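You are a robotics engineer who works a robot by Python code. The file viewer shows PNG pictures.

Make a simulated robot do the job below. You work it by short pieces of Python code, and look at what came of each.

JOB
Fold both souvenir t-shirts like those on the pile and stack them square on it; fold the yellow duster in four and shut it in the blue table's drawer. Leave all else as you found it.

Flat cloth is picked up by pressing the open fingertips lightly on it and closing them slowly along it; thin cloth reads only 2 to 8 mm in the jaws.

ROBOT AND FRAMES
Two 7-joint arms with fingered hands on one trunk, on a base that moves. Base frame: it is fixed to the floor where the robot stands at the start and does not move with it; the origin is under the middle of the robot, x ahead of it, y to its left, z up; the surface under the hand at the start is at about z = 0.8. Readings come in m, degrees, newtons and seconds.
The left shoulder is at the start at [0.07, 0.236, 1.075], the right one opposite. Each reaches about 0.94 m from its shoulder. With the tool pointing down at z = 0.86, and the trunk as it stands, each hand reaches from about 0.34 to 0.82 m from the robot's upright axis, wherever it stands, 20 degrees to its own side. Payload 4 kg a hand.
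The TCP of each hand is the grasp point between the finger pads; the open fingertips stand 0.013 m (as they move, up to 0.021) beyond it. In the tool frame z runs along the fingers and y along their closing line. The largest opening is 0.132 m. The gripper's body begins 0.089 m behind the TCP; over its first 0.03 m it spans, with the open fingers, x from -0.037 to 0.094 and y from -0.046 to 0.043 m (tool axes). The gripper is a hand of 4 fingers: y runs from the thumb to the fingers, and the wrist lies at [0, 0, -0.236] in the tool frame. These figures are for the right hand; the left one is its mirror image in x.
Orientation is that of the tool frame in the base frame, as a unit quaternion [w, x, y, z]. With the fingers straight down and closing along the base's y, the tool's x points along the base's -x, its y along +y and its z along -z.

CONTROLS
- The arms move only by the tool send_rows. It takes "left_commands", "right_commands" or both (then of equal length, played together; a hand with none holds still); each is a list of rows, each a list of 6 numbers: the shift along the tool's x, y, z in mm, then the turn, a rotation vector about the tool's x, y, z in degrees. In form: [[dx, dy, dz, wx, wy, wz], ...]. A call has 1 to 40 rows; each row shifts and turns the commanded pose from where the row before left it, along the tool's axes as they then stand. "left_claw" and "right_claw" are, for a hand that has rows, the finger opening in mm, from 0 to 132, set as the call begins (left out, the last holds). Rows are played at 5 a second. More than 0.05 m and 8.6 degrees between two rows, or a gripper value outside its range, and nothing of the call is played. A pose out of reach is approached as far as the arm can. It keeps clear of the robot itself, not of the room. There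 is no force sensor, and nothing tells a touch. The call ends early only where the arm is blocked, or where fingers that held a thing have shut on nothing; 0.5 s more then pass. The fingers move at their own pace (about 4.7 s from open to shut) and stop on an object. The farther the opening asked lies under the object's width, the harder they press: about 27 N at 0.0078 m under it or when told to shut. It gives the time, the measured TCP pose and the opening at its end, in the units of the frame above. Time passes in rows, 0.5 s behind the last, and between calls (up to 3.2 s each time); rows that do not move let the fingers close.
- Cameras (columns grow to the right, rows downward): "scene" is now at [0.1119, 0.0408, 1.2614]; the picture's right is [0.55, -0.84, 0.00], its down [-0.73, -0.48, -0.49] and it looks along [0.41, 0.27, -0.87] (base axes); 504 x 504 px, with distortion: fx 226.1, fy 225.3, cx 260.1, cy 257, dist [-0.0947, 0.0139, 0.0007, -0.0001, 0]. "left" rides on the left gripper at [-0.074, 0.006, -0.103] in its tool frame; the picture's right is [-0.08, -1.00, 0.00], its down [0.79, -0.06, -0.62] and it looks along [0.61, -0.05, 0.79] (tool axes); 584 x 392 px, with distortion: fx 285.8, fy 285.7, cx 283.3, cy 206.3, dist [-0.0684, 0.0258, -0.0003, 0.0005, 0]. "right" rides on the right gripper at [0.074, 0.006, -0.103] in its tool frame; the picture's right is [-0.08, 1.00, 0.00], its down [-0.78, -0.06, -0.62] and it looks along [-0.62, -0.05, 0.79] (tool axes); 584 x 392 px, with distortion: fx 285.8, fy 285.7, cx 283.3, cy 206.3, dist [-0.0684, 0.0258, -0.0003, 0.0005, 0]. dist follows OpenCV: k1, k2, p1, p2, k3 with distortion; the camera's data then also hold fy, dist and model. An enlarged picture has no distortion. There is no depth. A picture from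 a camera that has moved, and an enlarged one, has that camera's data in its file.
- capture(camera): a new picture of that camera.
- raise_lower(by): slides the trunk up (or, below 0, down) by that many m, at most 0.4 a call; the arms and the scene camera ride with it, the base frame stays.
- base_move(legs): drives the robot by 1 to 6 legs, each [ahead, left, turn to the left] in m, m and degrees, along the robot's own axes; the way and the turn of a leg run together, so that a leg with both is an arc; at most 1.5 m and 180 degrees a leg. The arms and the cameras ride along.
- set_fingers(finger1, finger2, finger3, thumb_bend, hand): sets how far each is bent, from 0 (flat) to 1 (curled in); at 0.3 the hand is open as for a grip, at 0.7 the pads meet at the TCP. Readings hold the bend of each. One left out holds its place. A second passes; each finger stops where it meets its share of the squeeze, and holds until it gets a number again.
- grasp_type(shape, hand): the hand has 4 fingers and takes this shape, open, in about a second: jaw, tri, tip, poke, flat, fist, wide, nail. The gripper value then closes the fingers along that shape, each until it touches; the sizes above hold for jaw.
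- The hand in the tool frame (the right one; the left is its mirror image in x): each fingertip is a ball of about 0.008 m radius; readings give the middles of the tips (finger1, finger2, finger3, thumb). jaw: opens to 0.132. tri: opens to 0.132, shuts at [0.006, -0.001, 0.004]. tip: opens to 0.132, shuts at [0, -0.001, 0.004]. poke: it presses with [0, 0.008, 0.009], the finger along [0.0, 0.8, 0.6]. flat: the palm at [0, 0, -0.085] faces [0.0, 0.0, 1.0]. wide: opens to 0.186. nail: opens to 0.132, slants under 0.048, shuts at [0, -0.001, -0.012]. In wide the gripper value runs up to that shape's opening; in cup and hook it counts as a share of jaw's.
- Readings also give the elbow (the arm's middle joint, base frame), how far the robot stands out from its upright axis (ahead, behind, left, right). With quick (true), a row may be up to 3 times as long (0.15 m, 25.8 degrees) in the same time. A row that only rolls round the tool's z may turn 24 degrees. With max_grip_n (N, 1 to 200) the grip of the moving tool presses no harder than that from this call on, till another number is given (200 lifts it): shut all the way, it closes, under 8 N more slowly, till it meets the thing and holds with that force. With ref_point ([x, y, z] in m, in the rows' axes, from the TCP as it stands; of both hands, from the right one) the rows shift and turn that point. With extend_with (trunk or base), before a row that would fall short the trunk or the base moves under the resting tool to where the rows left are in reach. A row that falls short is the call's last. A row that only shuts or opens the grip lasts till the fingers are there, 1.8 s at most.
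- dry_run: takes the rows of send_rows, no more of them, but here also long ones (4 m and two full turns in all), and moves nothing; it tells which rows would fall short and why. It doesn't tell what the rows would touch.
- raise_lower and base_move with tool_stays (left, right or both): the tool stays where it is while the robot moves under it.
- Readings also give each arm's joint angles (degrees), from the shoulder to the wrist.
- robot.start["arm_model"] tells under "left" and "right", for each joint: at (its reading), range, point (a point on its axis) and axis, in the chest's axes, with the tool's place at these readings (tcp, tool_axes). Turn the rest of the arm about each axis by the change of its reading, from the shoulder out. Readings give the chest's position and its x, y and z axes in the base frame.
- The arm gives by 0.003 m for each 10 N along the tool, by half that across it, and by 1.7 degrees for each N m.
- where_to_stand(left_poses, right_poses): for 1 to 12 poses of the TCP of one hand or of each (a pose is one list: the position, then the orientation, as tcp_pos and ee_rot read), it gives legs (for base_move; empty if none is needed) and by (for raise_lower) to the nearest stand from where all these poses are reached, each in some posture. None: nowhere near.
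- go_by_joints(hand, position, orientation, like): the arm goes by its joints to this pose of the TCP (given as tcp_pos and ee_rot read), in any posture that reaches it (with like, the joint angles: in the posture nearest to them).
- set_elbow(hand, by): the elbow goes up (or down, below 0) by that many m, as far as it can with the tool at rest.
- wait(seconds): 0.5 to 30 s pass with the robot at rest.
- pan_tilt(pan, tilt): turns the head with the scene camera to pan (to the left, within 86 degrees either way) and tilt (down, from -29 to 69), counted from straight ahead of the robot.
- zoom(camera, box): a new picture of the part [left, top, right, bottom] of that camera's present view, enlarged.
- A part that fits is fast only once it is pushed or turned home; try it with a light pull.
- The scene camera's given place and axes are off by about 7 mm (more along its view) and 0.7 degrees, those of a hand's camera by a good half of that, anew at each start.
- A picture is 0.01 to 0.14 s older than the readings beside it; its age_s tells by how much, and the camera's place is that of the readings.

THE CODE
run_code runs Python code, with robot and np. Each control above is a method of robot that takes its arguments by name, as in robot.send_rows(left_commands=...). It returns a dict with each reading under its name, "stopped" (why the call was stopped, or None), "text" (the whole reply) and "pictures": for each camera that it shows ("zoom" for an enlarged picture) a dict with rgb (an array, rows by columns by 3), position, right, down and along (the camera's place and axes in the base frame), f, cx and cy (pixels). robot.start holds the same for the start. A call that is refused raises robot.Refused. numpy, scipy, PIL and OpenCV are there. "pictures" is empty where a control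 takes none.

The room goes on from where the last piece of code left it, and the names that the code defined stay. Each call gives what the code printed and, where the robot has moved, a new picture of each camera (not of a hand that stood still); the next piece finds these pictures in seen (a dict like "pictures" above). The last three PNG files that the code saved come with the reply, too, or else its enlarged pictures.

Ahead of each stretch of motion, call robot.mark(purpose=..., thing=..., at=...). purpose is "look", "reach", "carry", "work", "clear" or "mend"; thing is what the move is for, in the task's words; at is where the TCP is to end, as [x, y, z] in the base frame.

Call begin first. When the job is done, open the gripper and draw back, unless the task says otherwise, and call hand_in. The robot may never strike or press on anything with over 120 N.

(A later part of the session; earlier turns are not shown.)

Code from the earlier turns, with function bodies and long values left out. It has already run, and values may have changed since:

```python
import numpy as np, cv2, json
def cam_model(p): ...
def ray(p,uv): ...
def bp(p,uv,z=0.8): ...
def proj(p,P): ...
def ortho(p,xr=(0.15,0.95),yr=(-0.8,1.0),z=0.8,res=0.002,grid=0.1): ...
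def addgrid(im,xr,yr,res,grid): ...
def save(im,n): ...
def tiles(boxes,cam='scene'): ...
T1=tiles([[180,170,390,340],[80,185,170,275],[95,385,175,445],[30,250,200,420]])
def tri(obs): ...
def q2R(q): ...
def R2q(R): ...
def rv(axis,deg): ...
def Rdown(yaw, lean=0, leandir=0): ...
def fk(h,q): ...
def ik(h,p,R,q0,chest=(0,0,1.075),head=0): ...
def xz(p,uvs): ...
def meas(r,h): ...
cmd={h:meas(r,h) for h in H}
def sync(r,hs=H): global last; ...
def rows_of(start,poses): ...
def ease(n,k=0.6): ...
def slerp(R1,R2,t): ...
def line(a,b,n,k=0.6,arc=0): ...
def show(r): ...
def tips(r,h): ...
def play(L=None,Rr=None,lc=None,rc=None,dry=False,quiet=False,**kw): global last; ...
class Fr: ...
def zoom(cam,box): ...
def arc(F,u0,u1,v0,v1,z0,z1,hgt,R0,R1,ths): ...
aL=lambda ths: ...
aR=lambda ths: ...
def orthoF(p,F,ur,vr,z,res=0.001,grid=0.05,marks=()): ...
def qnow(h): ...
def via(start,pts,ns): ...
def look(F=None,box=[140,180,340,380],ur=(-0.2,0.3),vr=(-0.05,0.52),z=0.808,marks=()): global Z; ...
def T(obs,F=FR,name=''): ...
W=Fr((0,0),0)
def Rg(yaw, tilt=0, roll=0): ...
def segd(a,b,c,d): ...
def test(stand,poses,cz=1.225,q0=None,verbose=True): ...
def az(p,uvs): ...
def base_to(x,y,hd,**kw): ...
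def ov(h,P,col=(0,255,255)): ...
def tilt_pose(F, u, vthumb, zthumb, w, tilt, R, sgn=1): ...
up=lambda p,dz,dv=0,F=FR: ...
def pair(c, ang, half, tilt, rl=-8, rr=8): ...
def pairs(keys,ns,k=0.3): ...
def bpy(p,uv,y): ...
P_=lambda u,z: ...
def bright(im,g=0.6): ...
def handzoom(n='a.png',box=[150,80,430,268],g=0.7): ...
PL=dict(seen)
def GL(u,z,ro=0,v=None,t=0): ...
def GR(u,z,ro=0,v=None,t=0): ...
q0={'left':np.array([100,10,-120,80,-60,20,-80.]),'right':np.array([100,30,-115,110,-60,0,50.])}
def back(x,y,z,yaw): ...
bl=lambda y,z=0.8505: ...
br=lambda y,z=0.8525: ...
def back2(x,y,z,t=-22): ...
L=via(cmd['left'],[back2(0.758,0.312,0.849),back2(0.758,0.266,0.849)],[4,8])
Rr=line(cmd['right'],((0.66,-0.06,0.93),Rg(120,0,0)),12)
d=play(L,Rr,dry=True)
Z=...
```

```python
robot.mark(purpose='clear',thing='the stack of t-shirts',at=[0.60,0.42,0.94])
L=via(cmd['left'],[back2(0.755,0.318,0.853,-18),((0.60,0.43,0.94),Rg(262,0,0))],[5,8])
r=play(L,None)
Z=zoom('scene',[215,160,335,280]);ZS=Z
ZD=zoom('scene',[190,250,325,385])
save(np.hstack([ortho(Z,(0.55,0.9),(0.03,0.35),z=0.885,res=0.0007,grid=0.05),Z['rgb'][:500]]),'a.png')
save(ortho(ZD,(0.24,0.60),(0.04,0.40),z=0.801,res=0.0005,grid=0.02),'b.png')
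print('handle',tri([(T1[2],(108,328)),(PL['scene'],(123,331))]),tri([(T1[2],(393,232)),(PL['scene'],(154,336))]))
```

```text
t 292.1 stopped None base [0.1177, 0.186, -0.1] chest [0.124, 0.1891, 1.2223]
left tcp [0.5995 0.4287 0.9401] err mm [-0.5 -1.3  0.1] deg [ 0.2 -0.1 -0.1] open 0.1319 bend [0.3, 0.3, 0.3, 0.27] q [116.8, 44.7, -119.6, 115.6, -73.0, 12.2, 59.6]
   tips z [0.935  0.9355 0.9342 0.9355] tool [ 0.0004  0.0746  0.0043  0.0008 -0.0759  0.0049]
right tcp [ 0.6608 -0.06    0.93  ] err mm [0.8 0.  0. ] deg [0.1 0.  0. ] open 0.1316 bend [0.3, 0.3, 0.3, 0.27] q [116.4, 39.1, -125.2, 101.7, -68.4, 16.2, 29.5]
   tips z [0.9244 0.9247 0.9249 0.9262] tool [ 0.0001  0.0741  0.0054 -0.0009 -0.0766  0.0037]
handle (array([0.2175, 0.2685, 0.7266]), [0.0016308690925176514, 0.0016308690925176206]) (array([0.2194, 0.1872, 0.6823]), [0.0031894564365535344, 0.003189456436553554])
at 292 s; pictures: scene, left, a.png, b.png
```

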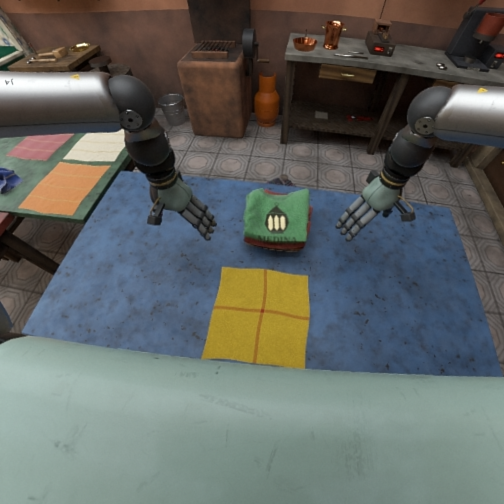

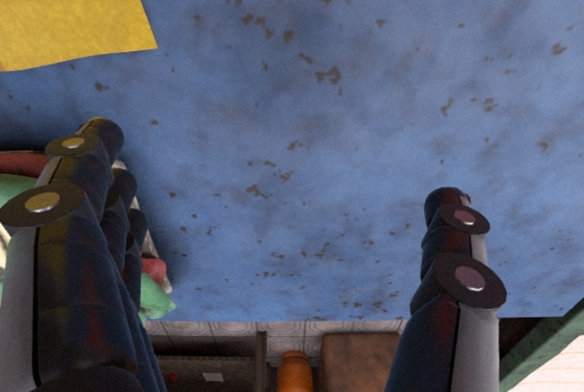

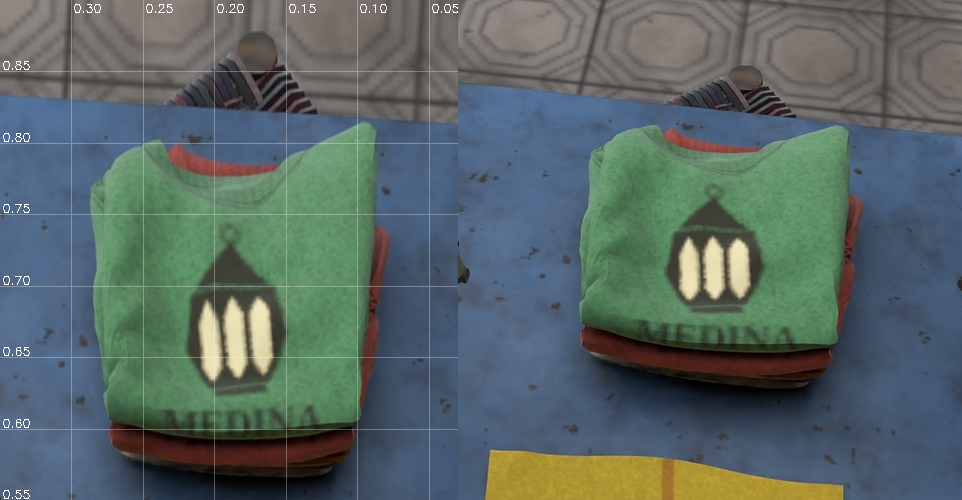

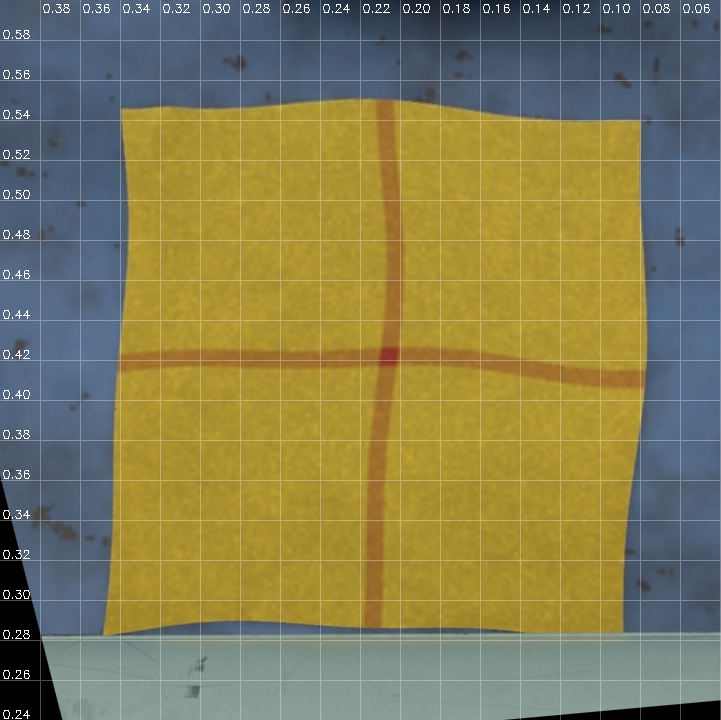

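```python
FD=Fr((0.416,0.2145),-1.8);yd=90-1.8
def DP(v,z,t=0): return (FD.w(0.119,v,z),Rg(yd,t,0)),(FD.w(-0.114,v,z),Rg(yd,t,5))
ps=[('pick',*DP(0,0.816)),('hang',*DP(0.10,0.96)),('end',*DP(-0.065,0.83,28))]
for st in ((-0.04,0.19,0),(-0.04,0.25,-5),(0.0,0.27,-5),(-0.04,0.27,0)): test(st,ps,q0=q0)
```

```text
(-0.04, 0.19, 0) 1.225 worst 39.9
pick | l [  95.    4. -120.   72.  -63.   14. -112.] e0 a0 | r [  99.   -2. -117.  117.  -64.   -8.  118.] e0 a0 d 0.212
hang | l [ 117.   18. -125.   88.  -64.   26. -113.] e0 a0 | r [ 121.  -13. -106.  108.  -62.   18.  123.] e0 a0 d 0.196
end | l [  92.  -23. -126.   47.  -84.   15. -114.] e27 a6 | r [ 69.  46. -94. 135. -55. -26.  78.] e0 a0 d 0.209
(-0.04, 0.25, -5) 1.225 worst 51.5
pick | l [  95.    2. -119.   70.  -64.   14. -107.] e0 a0 | r [  99.    3. -118.  121.  -63.  -10.  111.] e0 a0 d 0.222
hang | l [ 117.   17. -125.   90.  -64.   26. -106.] e0 a0 | r [ 122.   -8. -106.  115.  -61.   16.  120.] e0 a0 d 0.211
end | l [  92.  -23. -125.   45.  -84.   16. -111.] e35 a8 | r [ 68.  52. -92. 133. -55. -19.  67.] e0 a0 d 0.215
(0.0, 0.27, -5) 1.225 worst 51.7
pick | l [  96.    2. -118.   78.  -63.   11.  -99.] e0 a0 | r [  99.    4. -120.  129.  -64.  -14.  118.] e0 a0 d 0.226
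hang | l [ 118.   17. -122.   98.  -63.   24.  -98.] e0 a0 | r [ 123.   -7. -104.  124.  -60.   14.  127.] e0 a0 d 0.226
end | l [  93.  -23. -123.   53.  -84.   16. -104.] e35 a8 | r [ 63.  59. -90. 140. -55. -22.  65.] e0 a0 d 0.230
(-0.04, 0.27, 0) 1.225 worst 81.5
pick | l [  93.   -9. -120.   59.  -65.   18. -111.] e0 a0 | r [  99.   11. -121.  127.  -63.  -13.  113.] e0 a0 d 0.209
hang | l [ 115.    7. -124.   82.  -63.   29. -107.] e0 a0 | r [ 122.   -1. -108.  122.  -61.   14.  124.] e0 a0 d 0.203
end | l [  90.  -23. -116.   48.  -84.    6. -112.] e56 a13 | r [ 61.  63. -86. 137. -54. -19.  64.] e0 a0 d 0.219
at 292 s; pictures: none, as the robot has not moved
```

```python
ps=[('pick',*DP(0,0.816)),('hang',*DP(0.09,0.96)),('end',*DP(-0.075,0.83,20)),('stroke',*DP(-0.10,0.835,12))]
res=[(test((x,y,hd),ps,q0=q0,verbose=False),x,y,hd) for x in (-0.05,0.0) for y in (0.15,0.22,0.29) for hd in (0,-10,-20)]
for a in sorted(res)[:6]: print(np.round(a,2))
test(sorted(res)[0][1:],ps,q0=q0)
```

```text
[  0.     0.     0.22 -10.  ]
[0.   0.   0.15 0.  ]
[  0.     0.     0.29 -20.  ]
[  0.01  -0.05   0.29 -20.  ]
[  0.42  -0.05   0.22 -10.  ]
[  0.44  -0.05   0.22 -20.  ]
(0.0, 0.22, -10) 1.225 worst 0.0
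pick | l [  97.   17. -119.   91.  -63.    7.  -98.] e0 a0 | r [  98.   -8. -116.  119.  -65.  -10.  116.] e0 a0 d 0.236
hang | l [ 120.   30. -124.  106.  -66.   20. -100.] e0 a0 | r [ 123.  -17. -101.  113.  -61.   17.  124.] e0 a0 d 0.196
end | l [  99.  -18. -133.   61.  -74.   28.  -97.] e0 a0 | r [  83.   33. -107.  136.  -58.  -24.   86.] e0 a0 d 0.229
stroke | l [ 100.  -12. -127.   66.  -70.   24.  -95.] e0 a0 | r [  93.   27. -114.  137.  -61.  -20.   96.] e0 a0 d 0.235
at 292 s; pictures: none, as the robot has not moved
```

```python
robot.mark(purpose='reach',thing='the middle line of the yellow duster',at=list(FD.w(0.119,0,0.816)))
r=robot.grasp_type(shape='tip',hand='left');r=robot.grasp_type(shape='tip',hand='right');last=r
r=base_to(-0.01,0.22,-12)
a,b=DP(0,0.85,1)
L=line(cmd['left'],a,24,k=0.25);Rr=line(cmd['right'],b,24,k=0.5)
d=play(L,Rr,dry=True)
if 'every row is in reach' in d['text']: r=play(L,Rr,34,34)
```

```text
base [-0.0077, 0.2239, -11.6] None
every row is in reach
left fingertips at the last pose, as now bent (base frame): [[0.561, 0.311, 0.864], [0.538, 0.284, 0.847], [0.515, 0.313, 0.864], [0.533, 0.134, 0.845]]
right fingertips at the last pose, as now bent (base frame): [[0.28, 0.32, 0.861], [0.304, 0.291, 0.846], [0.326, 0.319, 0.865], [0.299, 0.141, 0.844]]
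t 301.7 stopped None base [-0.0076, 0.2239, -11.6] chest [-0.0034, 0.2224, 1.2226]
left tcp [0.5353 0.2103 0.8502] err mm [ 0.4 -0.5  0.2] deg [ 0.1 -0.1 -0. ] open 0.0347 bend [0.02, 0.6, 0.01, 0.59] q [107.4, 15.4, -126.8, 95.6, -57.8, 13.4, -91.7]
   tips z [0.8622 0.8454 0.8639 0.8468] tool [-0.0001  0.0258  0.0053  0.0001 -0.0274  0.0029]
right tcp [0.3019 0.2178 0.8497] err mm [-0.2 -0.3 -0.3] deg [-0.1 -0.   0.1] open 0.0347 bend [0.01, 0.6, 0.01, 0.59] q [100.1, -5.3, -109.3, 122.3, -69.0, -7.1, 115.8]
   tips z [0.861  0.8451 0.8644 0.8465] tool [-0.0001  0.0244  0.005   0.0001 -0.0269  0.0028]
at 302 s; pictures: scene, right, left
```

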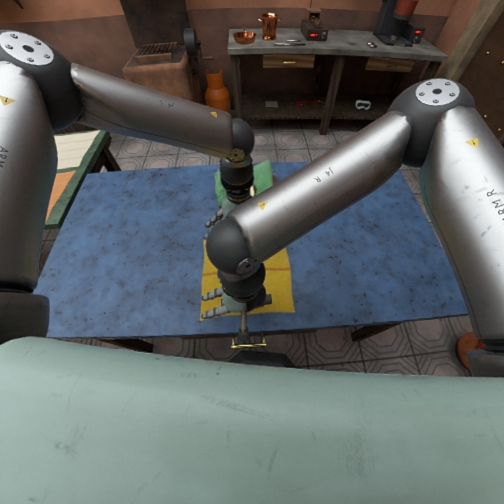

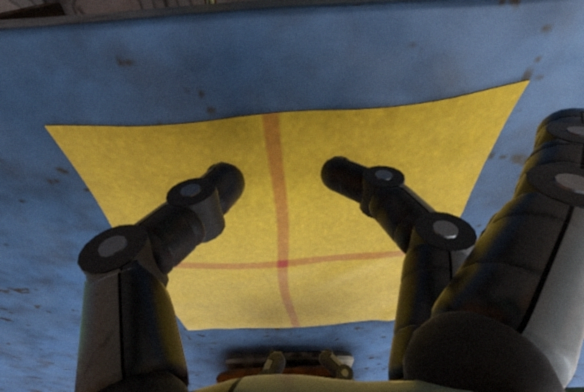

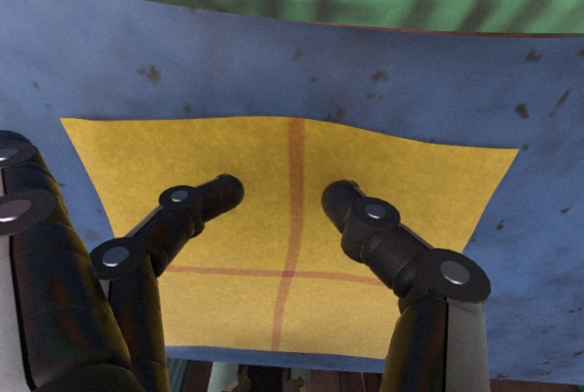

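```python
a=FD.uv(bp(seen['left'],[(60,118),(297,118),(518,150)],0.803));b=FD.uv(bp(seen['right'],[(45,126),(270,114),(529,80)],0.803));print(a,b)
gL=(a[1,0]-0.017,(a[0,1]+a[2,1])/2+0.001);gR=(b[1,0]+0.017,(b[0,1]+b[2,1])/2+0.001);print(gL,gR)
def DP(v,z,t=0,dz=0.002,sp=0): return (FD.w(gL[0]+sp,gL[1]+v,z),Rg(yd,t,15)),(FD.w(gR[0]-sp,gR[1]+v,z+dz),Rg(yd,t,11))
def dpath(keys,ns,k=0.3):
    return via(cmd['left'],[x[0] for x in keys],ns),via(cmd['right'],[x[1] for x in keys],ns)
L,Rr=dpath([DP(0,0.83,1),DP(0,0.8128,1),DP(0.03,0.96),DP(0.09,0.96),DP(-0.075,0.83,20),DP(-0.10,0.835,12)],[3,3,5,3,8,3])
d=play(L,Rr,dry=True)
L,Rr=dpath([DP(0,0.83,1),DP(0,0.8128,1)],[3,4])
r=play(L,Rr);handzoom()
```

```text
[[ 0.1277  0.1285]
 [ 0.1375 -0.0044]
 [ 0.1312 -0.1353]] [[-0.1361 -0.1303]
 [-0.1304 -0.0057]
 [-0.1388  0.1287]]
(np.float64(0.12052834497327737), np.float64(-0.0023749164373491486)) (np.float64(-0.11339097879375136), np.float64(0.00018940331751063268))
every row is in reach
left fingertips at the last pose, as now bent (base frame): [[0.556, 0.203, 0.872], [0.536, 0.133, 0.836], [0.511, 0.207, 0.862], [0.534, 0.082, 0.827]]
right fingertips at the last pose, as now bent (base frame): [[0.277, 0.217, 0.865], [0.301, 0.143, 0.837], [0.322, 0.214, 0.872], [0.299, 0.092, 0.828]]
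t 303.6 stopped None base [-0.0076, 0.2239, -11.6] chest [-0.0047, 0.2225, 1.2232]
left tcp [0.5369 0.2067 0.8161] err mm [ 0.5 -1.6  3.3] deg [-0.3 -0.2  0. ] open 0.035 bend [0.02, 0.6, 0.01, 0.59] q [102.7, 15.5, -126.4, 103.9, -57.5, -10.8, -84.3]
   tips z [0.8329 0.8113 0.8225 0.8126] tool [-0.0001  0.0258  0.0053  0.0002 -0.026   0.0032]
right tcp [0.3024 0.2176 0.8175] err mm [-0.3 -0.7  2.7] deg [-0.3 -0.1  0.3] open 0.0353 bend [0.01, 0.6, 0.01, 0.59] q [97.1, -9.7, -114.5, 122.2, -69.4, -17.4, 119.8]
   tips z [0.826  0.8129 0.8342 0.8144] tool [-0.0001  0.0244  0.005   0.0001 -0.0269  0.0028]
at 304 s; pictures: scene, right, left, a.png
```

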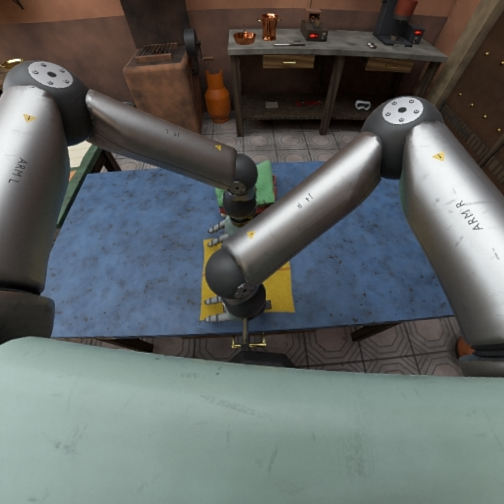

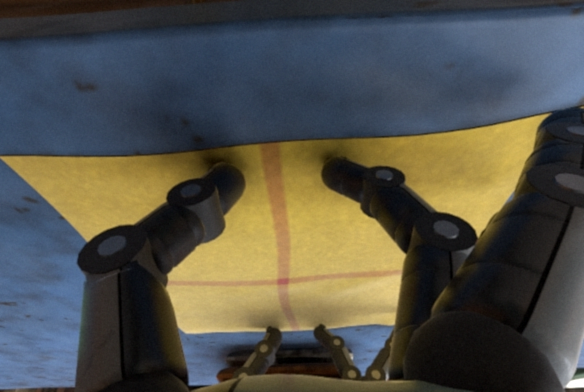

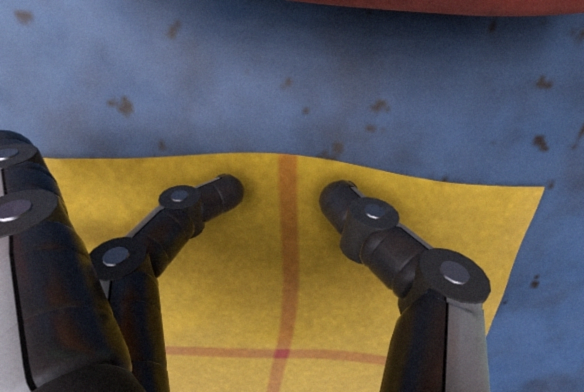

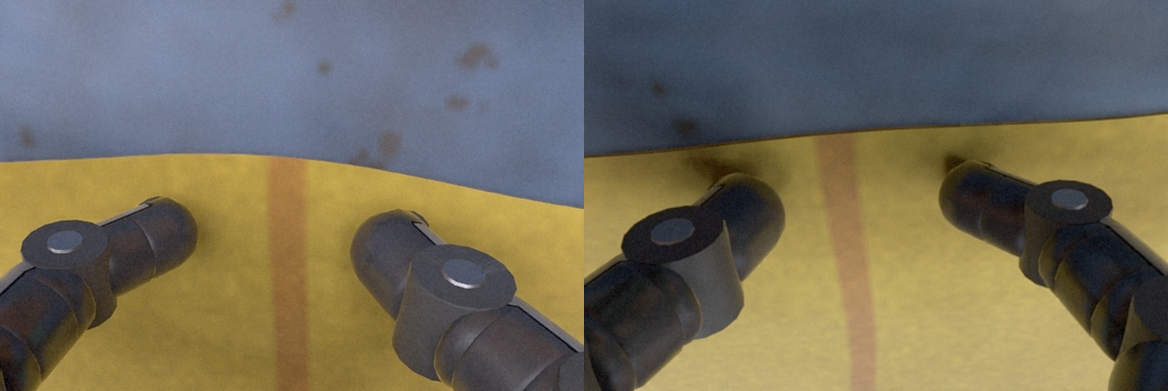

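```python
robot.mark(purpose='work',thing='fold the yellow duster in half',at=list(FD.w(0.119,-0.07,0.83)))
a,b=DP(0,0.8130,1)
L=[a]*9;Rr=[b]*9
a2,b2=DP(0.0,0.868,0,sp=0.001)
L+=line(a,a2,5);Rr+=line(b,b2,5)
r=play(L,Rr,0,0);handzoom(box=[60,60,520,369])
```

```text
t 309.8 stopped None base [-0.0076, 0.2239, -11.6] chest [-0.0035, 0.2227, 1.2234]
left tcp [0.5386 0.2077 0.8688] err mm [ 1.2 -0.6  0.8] deg [0.2 0.  0.1] open 0.0 bend [0.05, 0.7, 0.06, 0.7] q [108.3, 17.9, -123.1, 107.6, -61.1, -6.2, -83.2]
   tips z [0.8826 0.8616 0.8727 0.8651] tool [-0.0005  0.007   0.0076  0.     -0.0074  0.0038]
right tcp [0.3009 0.2176 0.8693] err mm [-0.8 -0.7 -0.7] deg [-0.1  0.2  0.1] open 0.0 bend [0.27, 0.72, 0.27, 0.66] q [104.9, -9.1, -108.5, 126.3, -70.7, -9.2, 123.4]
   tips z [0.8611 0.8632 0.8696 0.8653] tool [-0.0008  0.0004  0.0064  0.0006 -0.0167  0.004 ]
at 310 s; pictures: scene, right, left, a.png
```

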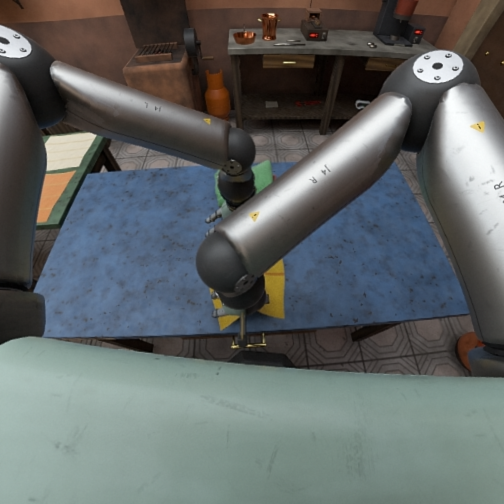

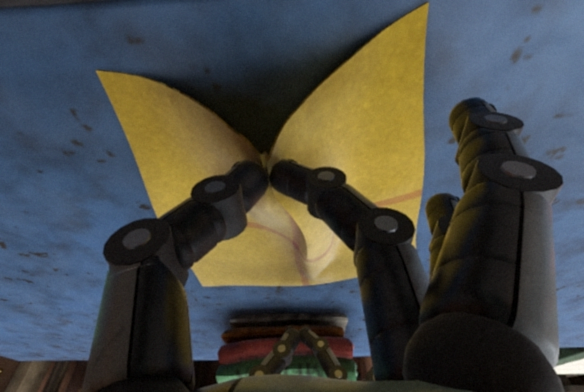

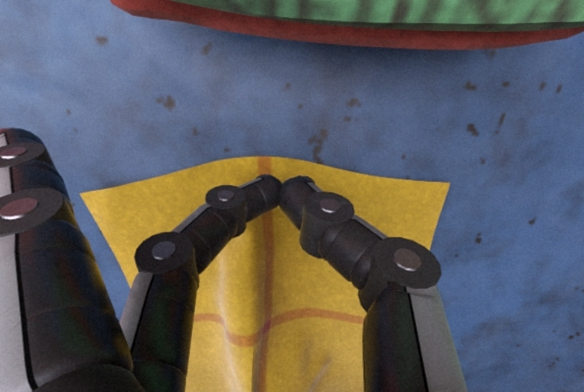

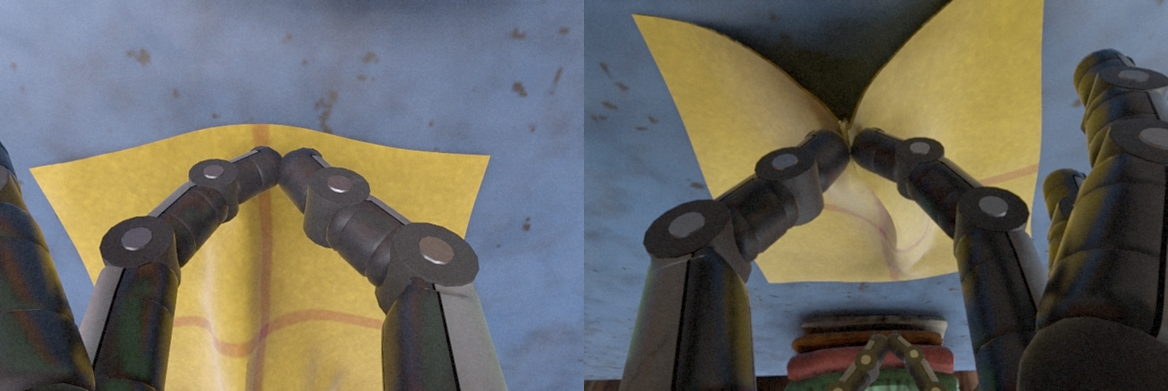

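```python
PL=robot.capture(camera='left')['pictures']['left']
PR=robot.capture(camera='right')['pictures']['right']
PS=robot.capture(camera='scene')['pictures']['scene']
save(bright(np.hstack([PL['rgb'],PR['rgb']]),0.8),'a.png')
Z=zoom('scene',[130,170,370,410]);save(Z['rgb'],'b.png')
save(np.hstack([ortho(Z,(0.2,0.65),(0.0,0.42),0.803,0.0008,0.05),ortho(PL,(0.2,0.65),(0.0,0.42),0.803,0.0008,0.05)]),'c.png')
show(last)
```

```text
t 309.8 stopped None base [-0.0076, 0.2239, -11.6] chest [-0.0035, 0.2227, 1.2234]
left tcp [0.5386 0.2077 0.8688] err mm [ 1.2 -0.6  0.8] deg [0.2 0.  0.1] open 0.0 bend [0.05, 0.7, 0.06, 0.7] q [108.3, 17.9, -123.1, 107.6, -61.1, -6.2, -83.2]
   tips z [0.8826 0.8616 0.8727 0.8651] tool [-0.0005  0.007   0.0076  0.     -0.0074  0.0038]
right tcp [0.3009 0.2176 0.8693] err mm [-0.8 -0.7 -0.7] deg [-0.1  0.2  0.1] open 0.0 bend [0.27, 0.72, 0.27, 0.66] q [104.9, -9.1, -108.5, 126.3, -70.7, -9.2, 123.4]
   tips z [0.8611 0.8632 0.8696 0.8653] tool [-0.0008  0.0004  0.0064  0.0006 -0.0167  0.004 ]
at 311 s; pictures: a.png, b.png, c.png
```

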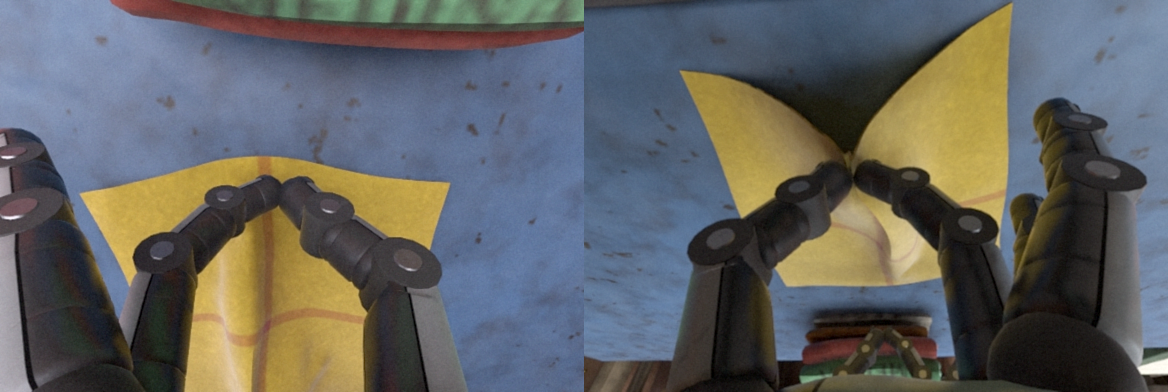

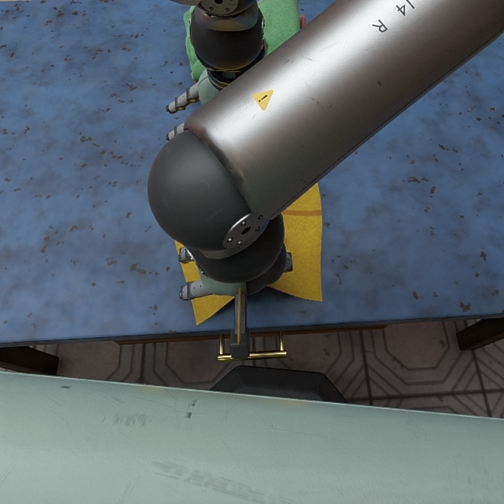

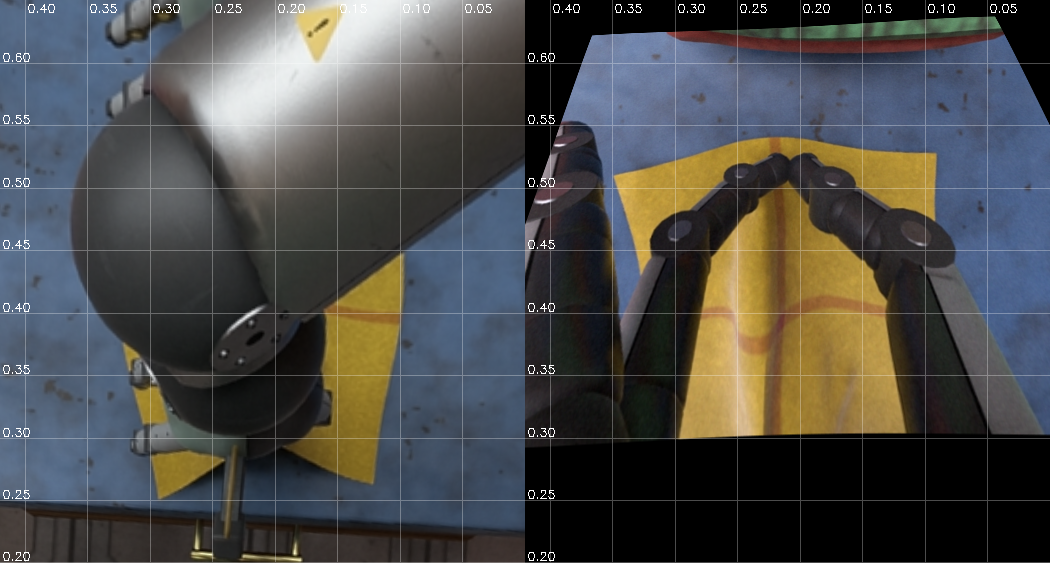

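```python
print(bp(PL,[(80,192),(450,183),(264,156),(266,215),(268,326)],0.803).round(4))
tgt=np.array([0.5205,0.2165,0.826])
robot.mark(purpose='mend',thing='yellow duster',at=[0.5205,0.2165,0.812])
r=play(line(cmd['left'],(tgt,Rg(yd,0,15)),7,k=0.4),None,lc=42)
print(tips(r,'left').round(4))
ZL=zoom('left',[130,70,430,272]);save(bright(ZL['rgb'],0.8),'a.png')
```

```text
[[0.5107 0.3487 0.803 ]
 [0.5274 0.0909 0.803 ]
 [0.5405 0.2204 0.803 ]
 [0.4981 0.2182 0.803 ]
 [0.3922 0.2145 0.803 ]]
t 312.6 stopped None base [-0.0076, 0.2239, -11.6] chest [-0.0034, 0.2227, 1.2234]
left tcp [0.521  0.2163 0.8264] err mm [ 0.5 -0.2  0.4] deg [0.2 0.  0.1] open 0.0417 bend [0.05, 0.57, 0.01, 0.57] q [103.8, 17.9, -125.3, 108.8, -58.9, -11.9, -82.2]
   tips z [0.8402 0.8207 0.8329 0.8228] tool [ 0.0004  0.0288  0.0059  0.     -0.0304  0.0036]
right tcp [0.301  0.2176 0.8691] err mm [-0.7 -0.7 -0.9] deg [-0.1  0.2  0.1] open 0.0 bend [0.27, 0.72, 0.27, 0.66] q [104.9, -9.1, -108.6, 126.3, -70.7, -9.2, 123.4]
   tips z [0.8609 0.863  0.8694 0.8651] tool [-0.0008  0.0004  0.0064  0.0006 -0.0167  0.004 ]
[[0.5442 0.3138 0.8402]
 [0.523  0.2451 0.8207]
 [0.4987 0.3197 0.8329]
 [0.521  0.1859 0.8228]]
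at 313 s; pictures: scene, left, a.png
```

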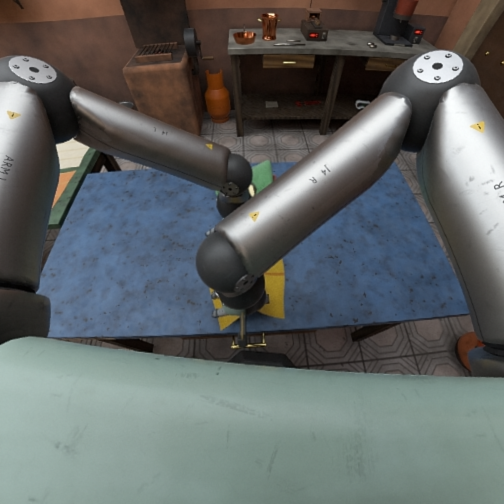

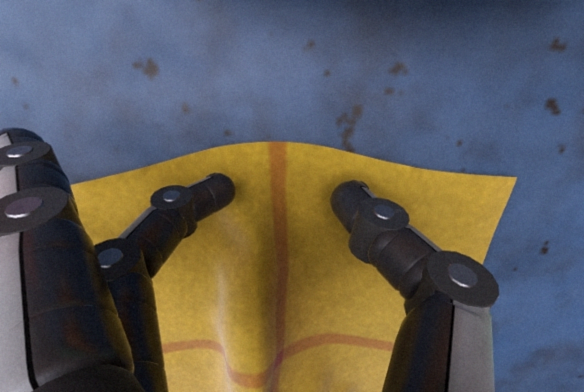

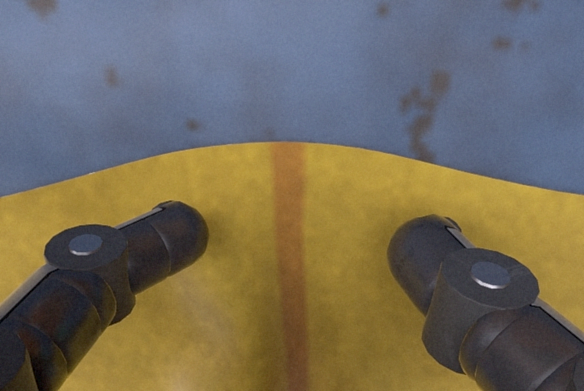

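```python
P2=seen['left']
X=T([(PL,(264,156)),(P2,(279,142))],W,'stripe far')
X=T([(PL,(450,183)),(P2,(516,177))],W,'corner R')
X=T([(PL,(268,326)),(P2,(281,357))],W,'cross')
print(bp(P2,[(279,142),(225,146),(340,150),(370,160)],0.806).round(4))
print(proj(P2,np.array([[0.523,0.2451,0.803],[0.521,0.1859,0.803]])))
im=P2['rgb'].copy()
for p in proj(P2,np.array([[0.523,0.2451,0.803],[0.521,0.1859,0.803],[0.522,0.2155,0.803]])): cv2.circle(im,(int(p[0]),int(p[1])),3,(255,0,0),1)
save(cv2.resize(im,None,fx=2,fy=2),'a.png')
```

```text
stripe far uv [0.5412 0.2202] z 0.8063 res [0.0001 0.0001]
corner R uv [0.5276 0.0907] z 0.8025 res [0.0004 0.0004]
cross uv [0.4089 0.2141] z 0.8188 res [0.0003 0.0003]
[[0.541  0.2202 0.806 ]
 [0.5381 0.2463 0.806 ]
 [0.5385 0.1902 0.806 ]
 [0.5342 0.1745 0.806 ]]
[[229.2105 174.1705]
 [342.9261 182.2427]]
at 313 s; pictures: a.png
```

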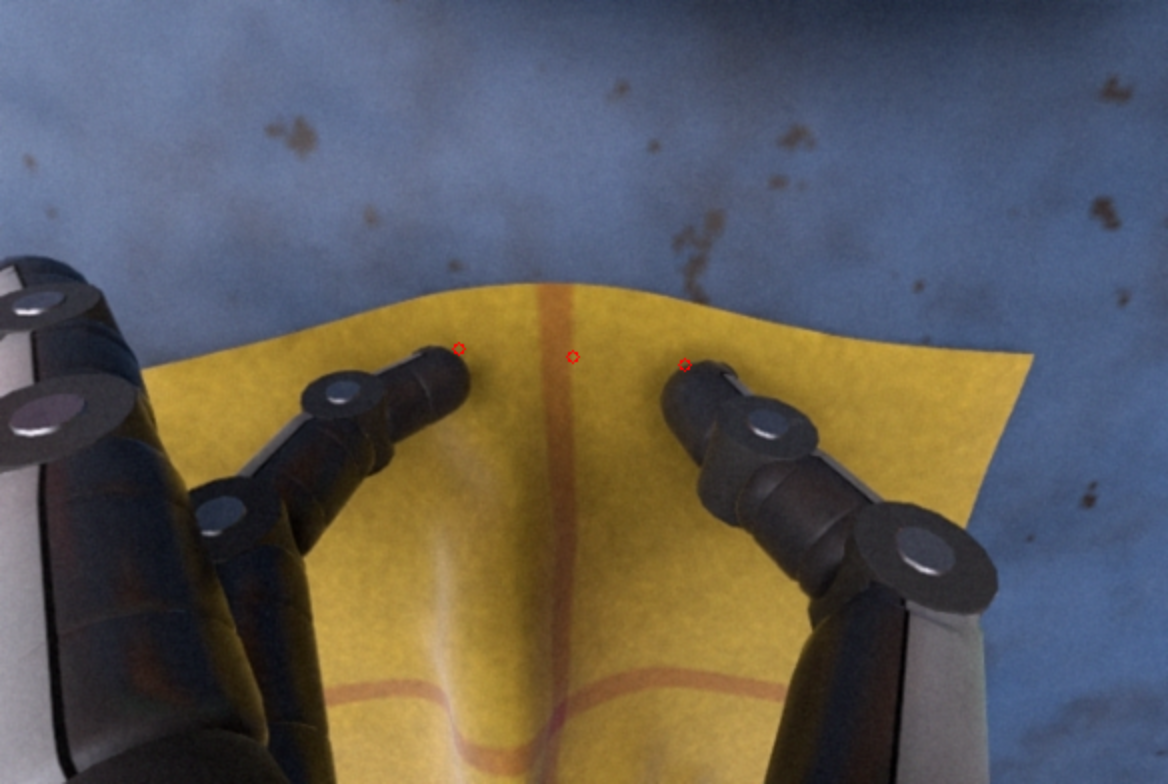

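```python
tg=np.array([0.5185,0.2235,0.8122])
Rl=Rg(yd,2,15)
r=play(via(cmd['left'],[(tg+[0,0,0.007],Rl),(tg,Rl)],[2,2])+[(tg,Rl)],None)
print(tips(r,'left').round(4))
Pa=r['pictures'].get('left')
save(bright(zoom('left',[130,70,430,272])['rgb'],0.8),'a.png')
```

```text
t 313.7 stopped None base [-0.0076, 0.2239, -11.6] chest [-0.0047, 0.2225, 1.2236]
left tcp [0.5196 0.222  0.8165] err mm [ 1.1 -1.5  4.3] deg [-0.5 -0.1  0. ] open 0.0417 bend [0.05, 0.57, 0.01, 0.57] q [102.8, 17.1, -126.1, 108.1, -59.4, -12.7, -82.2]
   tips z [0.8325 0.8115 0.8252 0.8135] tool [ 0.0004  0.0288  0.0059 -0.0006 -0.0299  0.0025]
right tcp [0.3002 0.2175 0.8694] err mm [-1.5 -0.8 -0.6] deg [-0.1  0.1  0.2] open 0.0 bend [0.27, 0.72, 0.27, 0.66] q [104.8, -9.1, -108.6, 126.2, -70.7, -9.3, 123.4]
   tips z [0.8611 0.8633 0.8698 0.8654] tool [-0.0008  0.0004  0.0064  0.0006 -0.0167  0.004 ]
[[0.5429 0.3191 0.8325]
 [0.5216 0.2509 0.8115]
 [0.4974 0.3252 0.8252]
 [0.5199 0.1921 0.8135]]
at 314 s; pictures: scene, left, a.png
```

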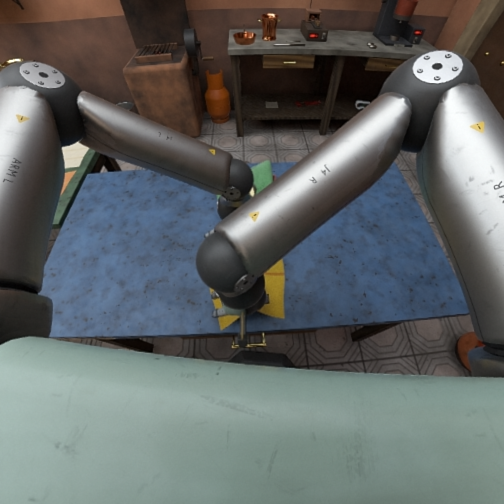

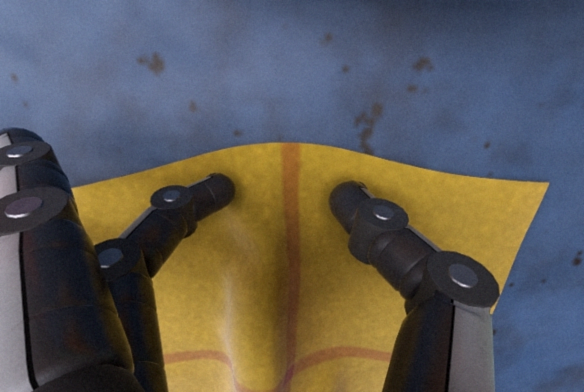

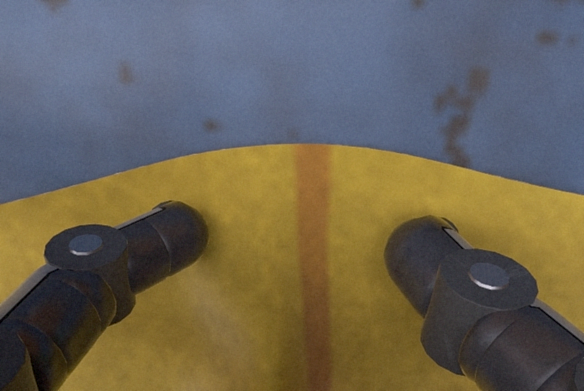

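```python
Rl=Rg(yd,0.2,15)
r=play([(tg,Rl)],None)
print(tips(r,'left').round(4))
save(bright(zoom('left',[130,70,430,272])['rgb'],0.8),'a.png')
```

```text
t 314.5 stopped None base [-0.0076, 0.2239, -11.6] chest [-0.0041, 0.2228, 1.2231]
left tcp [0.5194 0.2228 0.8161] err mm [ 0.9 -0.7  3.9] deg [-0.2 -0.2 -0. ] open 0.0412 bend [0.05, 0.58, 0.01, 0.57] q [102.7, 18.7, -126.1, 109.2, -57.9, -13.7, -82.9]
   tips z [0.8296 0.8114 0.8221 0.8119] tool [ 0.0005  0.0281  0.0047  0.0009 -0.0311  0.0041]
right tcp [0.3009 0.2179 0.8693] err mm [-0.8 -0.4 -0.7] deg [-0.1  0.2  0.1] open 0.0 bend [0.27, 0.72, 0.27, 0.66] q [104.8, -9.0, -108.6, 126.2, -70.7, -9.2, 123.3]
   tips z [0.8611 0.8632 0.8696 0.8653] tool [-0.0008  0.0004  0.0064  0.0006 -0.0167  0.004 ]
[[0.5428 0.3203 0.8296]
 [0.5211 0.2509 0.8114]
 [0.4974 0.3263 0.8221]
 [0.5186 0.1917 0.8119]]
at 314 s; pictures: scene, a.png
```

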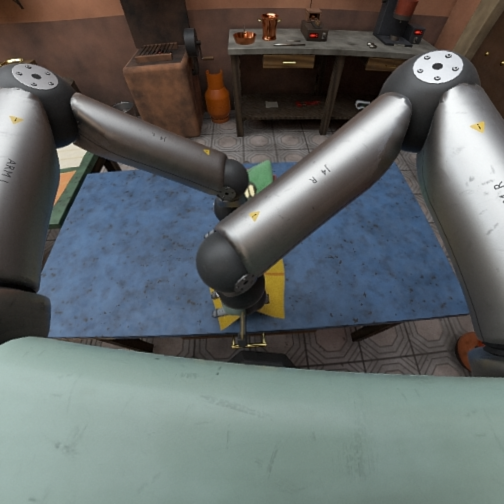

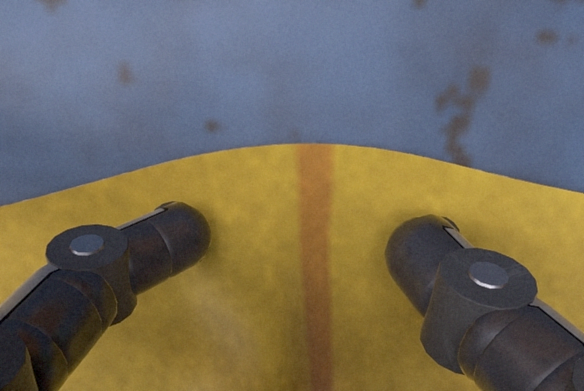

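```python
r=play([(tg,Rl)]*9,None,lc=0)
print(tips(r,'left').round(4))
save(bright(zoom('left',[130,70,430,272])['rgb'],0.8),'a.png')
```

```text
t 319.4 stopped None base [-0.0076, 0.2239, -11.6] chest [-0.0048, 0.2221, 1.2235]
left tcp [0.5194 0.2202 0.8174] err mm [ 0.9 -3.3  5.2] deg [-0.4 -0.2 -0.1] open 0.0 bend [0.26, 0.72, 0.22, 0.69] q [102.7, 18.6, -126.0, 109.1, -57.9, -13.6, -82.9]
   tips z [0.8188 0.8119 0.8089 0.8127] tool [-0.0002  0.0025  0.0057 -0.0004 -0.0141  0.005 ]
right tcp [0.3005 0.217  0.8694] err mm [-1.2 -1.3 -0.6] deg [-0.1  0.1  0.1] open 0.0 bend [0.27, 0.72, 0.27, 0.66] q [104.8, -9.0, -108.6, 126.2, -70.7, -9.2, 123.3]
   tips z [0.8611 0.8633 0.8698 0.8654] tool [-0.0008  0.0004  0.0064  0.0006 -0.0167  0.004 ]
[[0.5449 0.2972 0.8188]
 [0.5212 0.2226 0.8119]
 [0.4999 0.3034 0.8089]
 [0.5206 0.206  0.8127]]
at 319 s; pictures: scene, left, a.png
```

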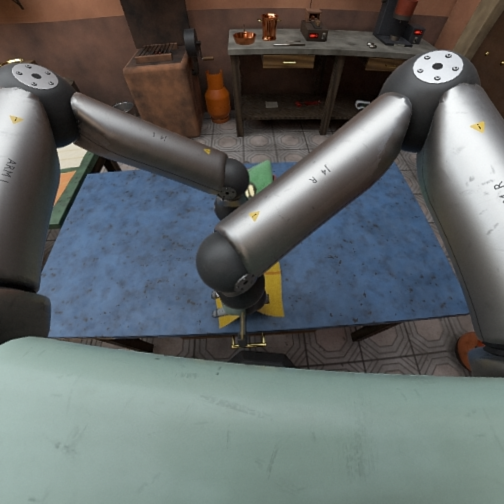

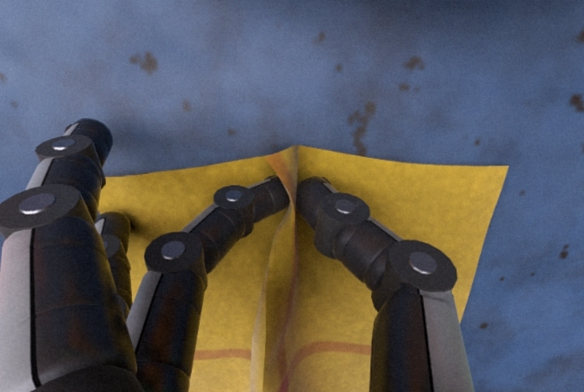

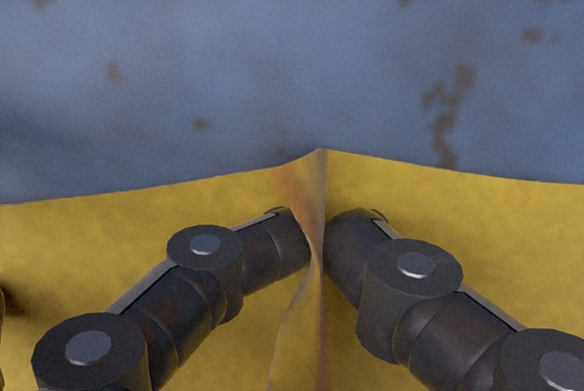

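```python
print(FD.uv(tg),FD.uv(cmd['right'][0]),gL,gR)
gL=(0.1065,0.002);gR=(-0.1134,0.0002)
robot.mark(purpose='work',thing='yellow duster',at=[float(x) for x in DP(0.03,0.955)[0][0]])
a=(FD.w(0.103,0.008,0.865),Rg(yd,0,15)),(FD.w(gR[0],gR[1]+0.002,0.875),Rg(yd,0,11))
L,Rr=dpath([a,DP(0.02,0.95)],[5,8])
d=play(L,Rr,dry=True)
r=play(L,Rr)
handzoom('a.png',[0,0,584,392],0.8)
```

```text
[[0.1022 0.0122]] [[-0.1144  0.0002]] (np.float64(0.12052834497327737), np.float64(-0.0023749164373491486)) (np.float64(-0.11339097879375136), np.float64(0.00018940331751063268))
every row is in reach
left fingertips at the last pose, as now bent (base frame): [[0.549, 0.31, 0.952], [0.525, 0.236, 0.945], [0.504, 0.315, 0.942], [0.524, 0.219, 0.945]]
right fingertips at the last pose, as now bent (base frame): [[0.283, 0.315, 0.943], [0.304, 0.238, 0.946], [0.328, 0.315, 0.952], [0.303, 0.221, 0.948]]
t 322.6 stopped None base [-0.0076, 0.2239, -11.6] chest [-0.0038, 0.2229, 1.2232]
left tcp [0.5234 0.233  0.9504] err mm [ 0.3 -0.1  0.4] deg [ 0.1  0.1 -0. ] open 0.0 bend [0.27, 0.72, 0.27, 0.69] q [118.5, 24.1, -119.3, 116.5, -66.2, 0.9, -81.2]
   tips z [0.9524 0.9449 0.9406 0.9456] tool [-0.0002  0.0025  0.0057 -0.0004 -0.0141  0.005 ]
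right tcp [0.3029 0.2378 0.9517] err mm [-0.4 -0.5 -0.3] deg [-0.1  0.2  0.2] open 0.0 bend [0.27, 0.72, 0.27, 0.66] q [116.4, -8.2, -98.3, 126.9, -71.1, 4.8, 125.1]
   tips z [0.9435 0.9456 0.952  0.9477] tool [-0.0008  0.0004  0.0064  0.0006 -0.0167  0.004 ]
at 323 s; pictures: scene, right, left, a.png
```

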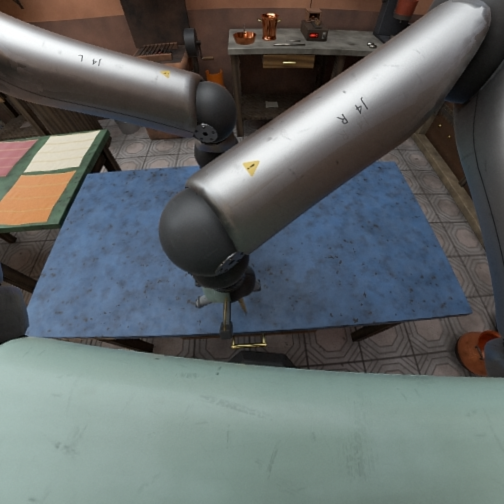

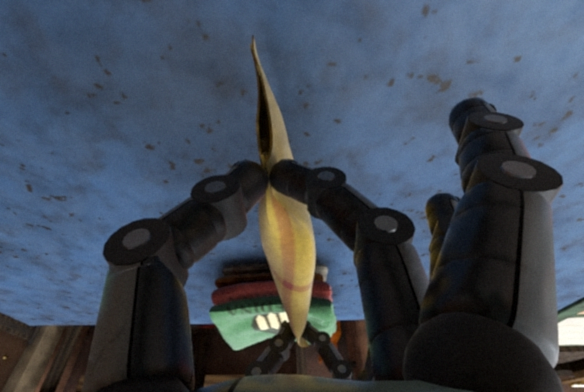

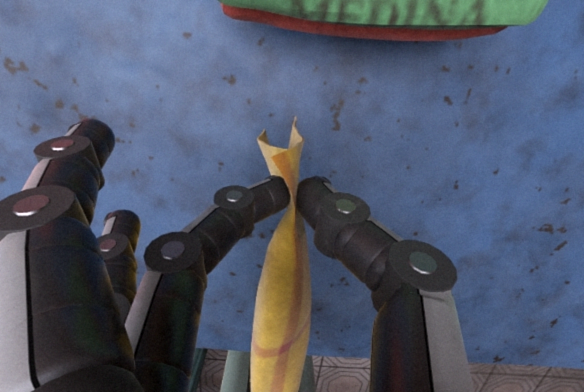

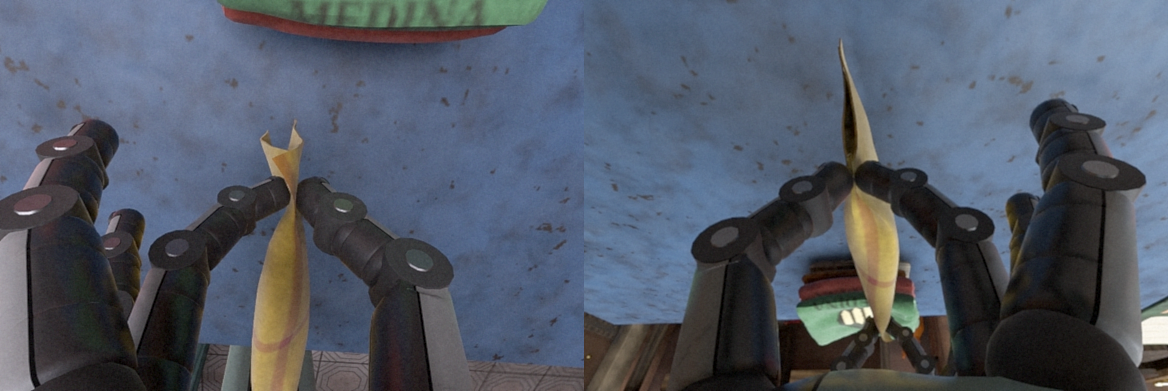

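```python
save(bright(np.hstack([zoom('left',[200,105,370,219])['rgb'],zoom('left',[140,200,426,392])['rgb']]),0.7),'a.png')
save(bright(np.hstack([zoom('right',[140,25,400,200])['rgb'],zoom('right',[150,170,420,351])['rgb']]),0.7),'b.png')
save(zoom('scene',[170,250,300,380])['rgb'],'c.png')
```

```text
at 324 s; pictures: a.png, b.png, c.png
```

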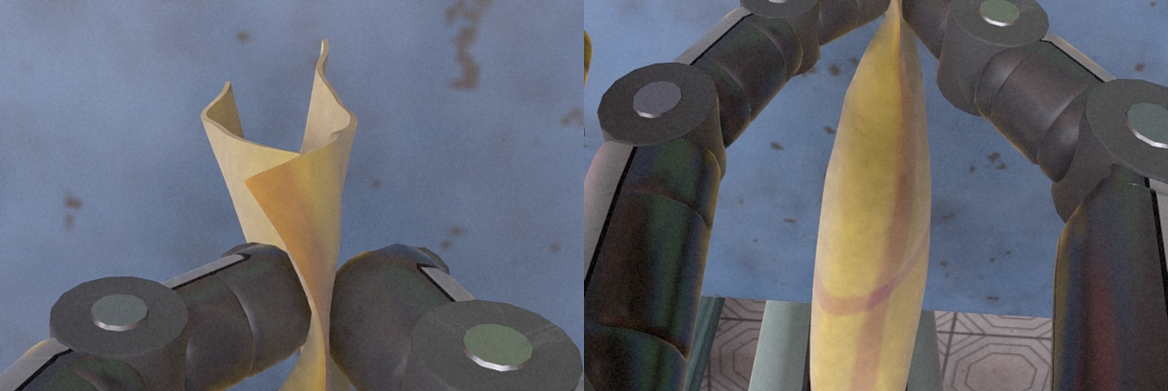

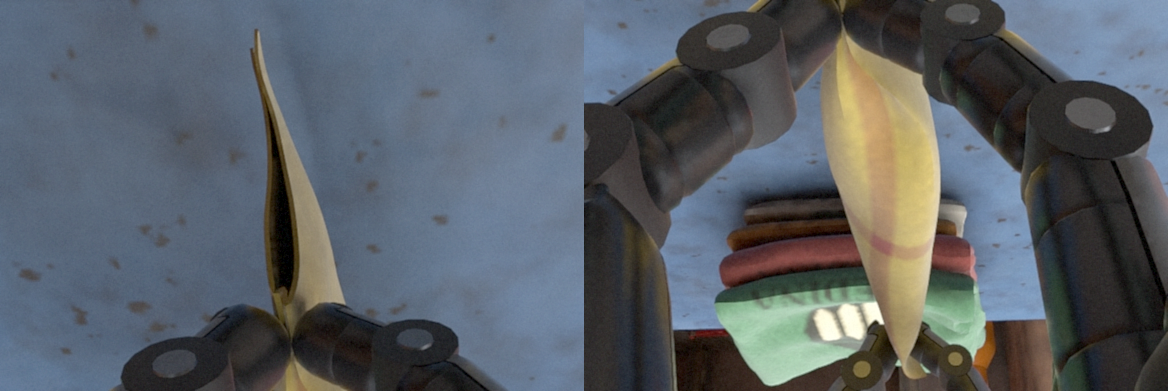

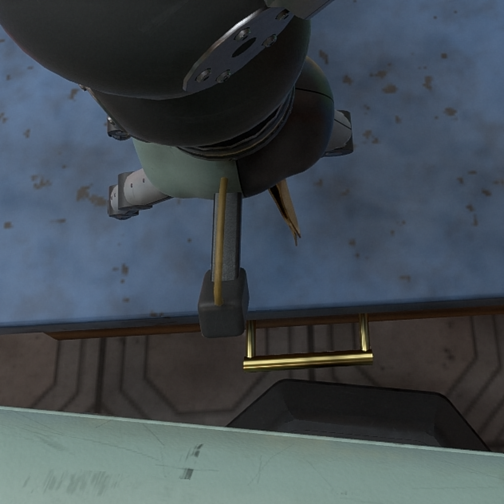

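```python
robot.mark(purpose='work',thing='yellow duster',at=[float(x) for x in DP(-0.075,0.83)[0][0]])
keys=[DP(0.085,0.955),DP(0.04,0.918,3),DP(-0.02,0.872,10),DP(-0.072,0.829,20)]
L,Rr=dpath(keys,[6,6,7,7])
d=play(L,Rr,dry=True)
if 'every row is in reach' in d['text']:
    r=play(L,Rr)
    save(zoom('scene',[150,190,350,390])['rgb'],'c.png')
```

```text
every row is in reach
left fingertips at the last pose, as now bent (base frame): [[0.546, 0.211, 0.857], [0.522, 0.145, 0.825], [0.502, 0.217, 0.846], [0.521, 0.129, 0.82]]
right fingertips at the last pose, as now bent (base frame): [[0.28, 0.221, 0.849], [0.301, 0.148, 0.825], [0.326, 0.218, 0.857], [0.3, 0.132, 0.821]]
t 329.9 stopped None base [-0.0076, 0.2239, -11.6] chest [-0.0039, 0.2208, 1.2228]
left tcp [0.5209 0.1401 0.8288] err mm [ 0.7 -1.1 -0.2] deg [-0.2 -0.   0.2] open 0.0 bend [0.27, 0.71, 0.27, 0.69] q [101.0, -11.7, -126.6, 81.1, -75.5, 5.2, -82.1]
   tips z [0.8567 0.8245 0.8457 0.8196] tool [-0.0002  0.0025  0.0057 -0.0004 -0.0141  0.005 ]
right tcp [0.2996 0.145  0.8302] err mm [-0.8 -1.3 -0.8] deg [ 0.1  0.  -0.2] open 0.0 bend [0.27, 0.72, 0.27, 0.66] q [95.9, 25.2, -122.1, 138.4, -44.8, -30.5, 91.6]
   tips z [0.849  0.8246 0.8573 0.8207] tool [-0.0008  0.0004  0.0064  0.0006 -0.0167  0.004 ]
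at 330 s; pictures: scene, right, left, c.png
```

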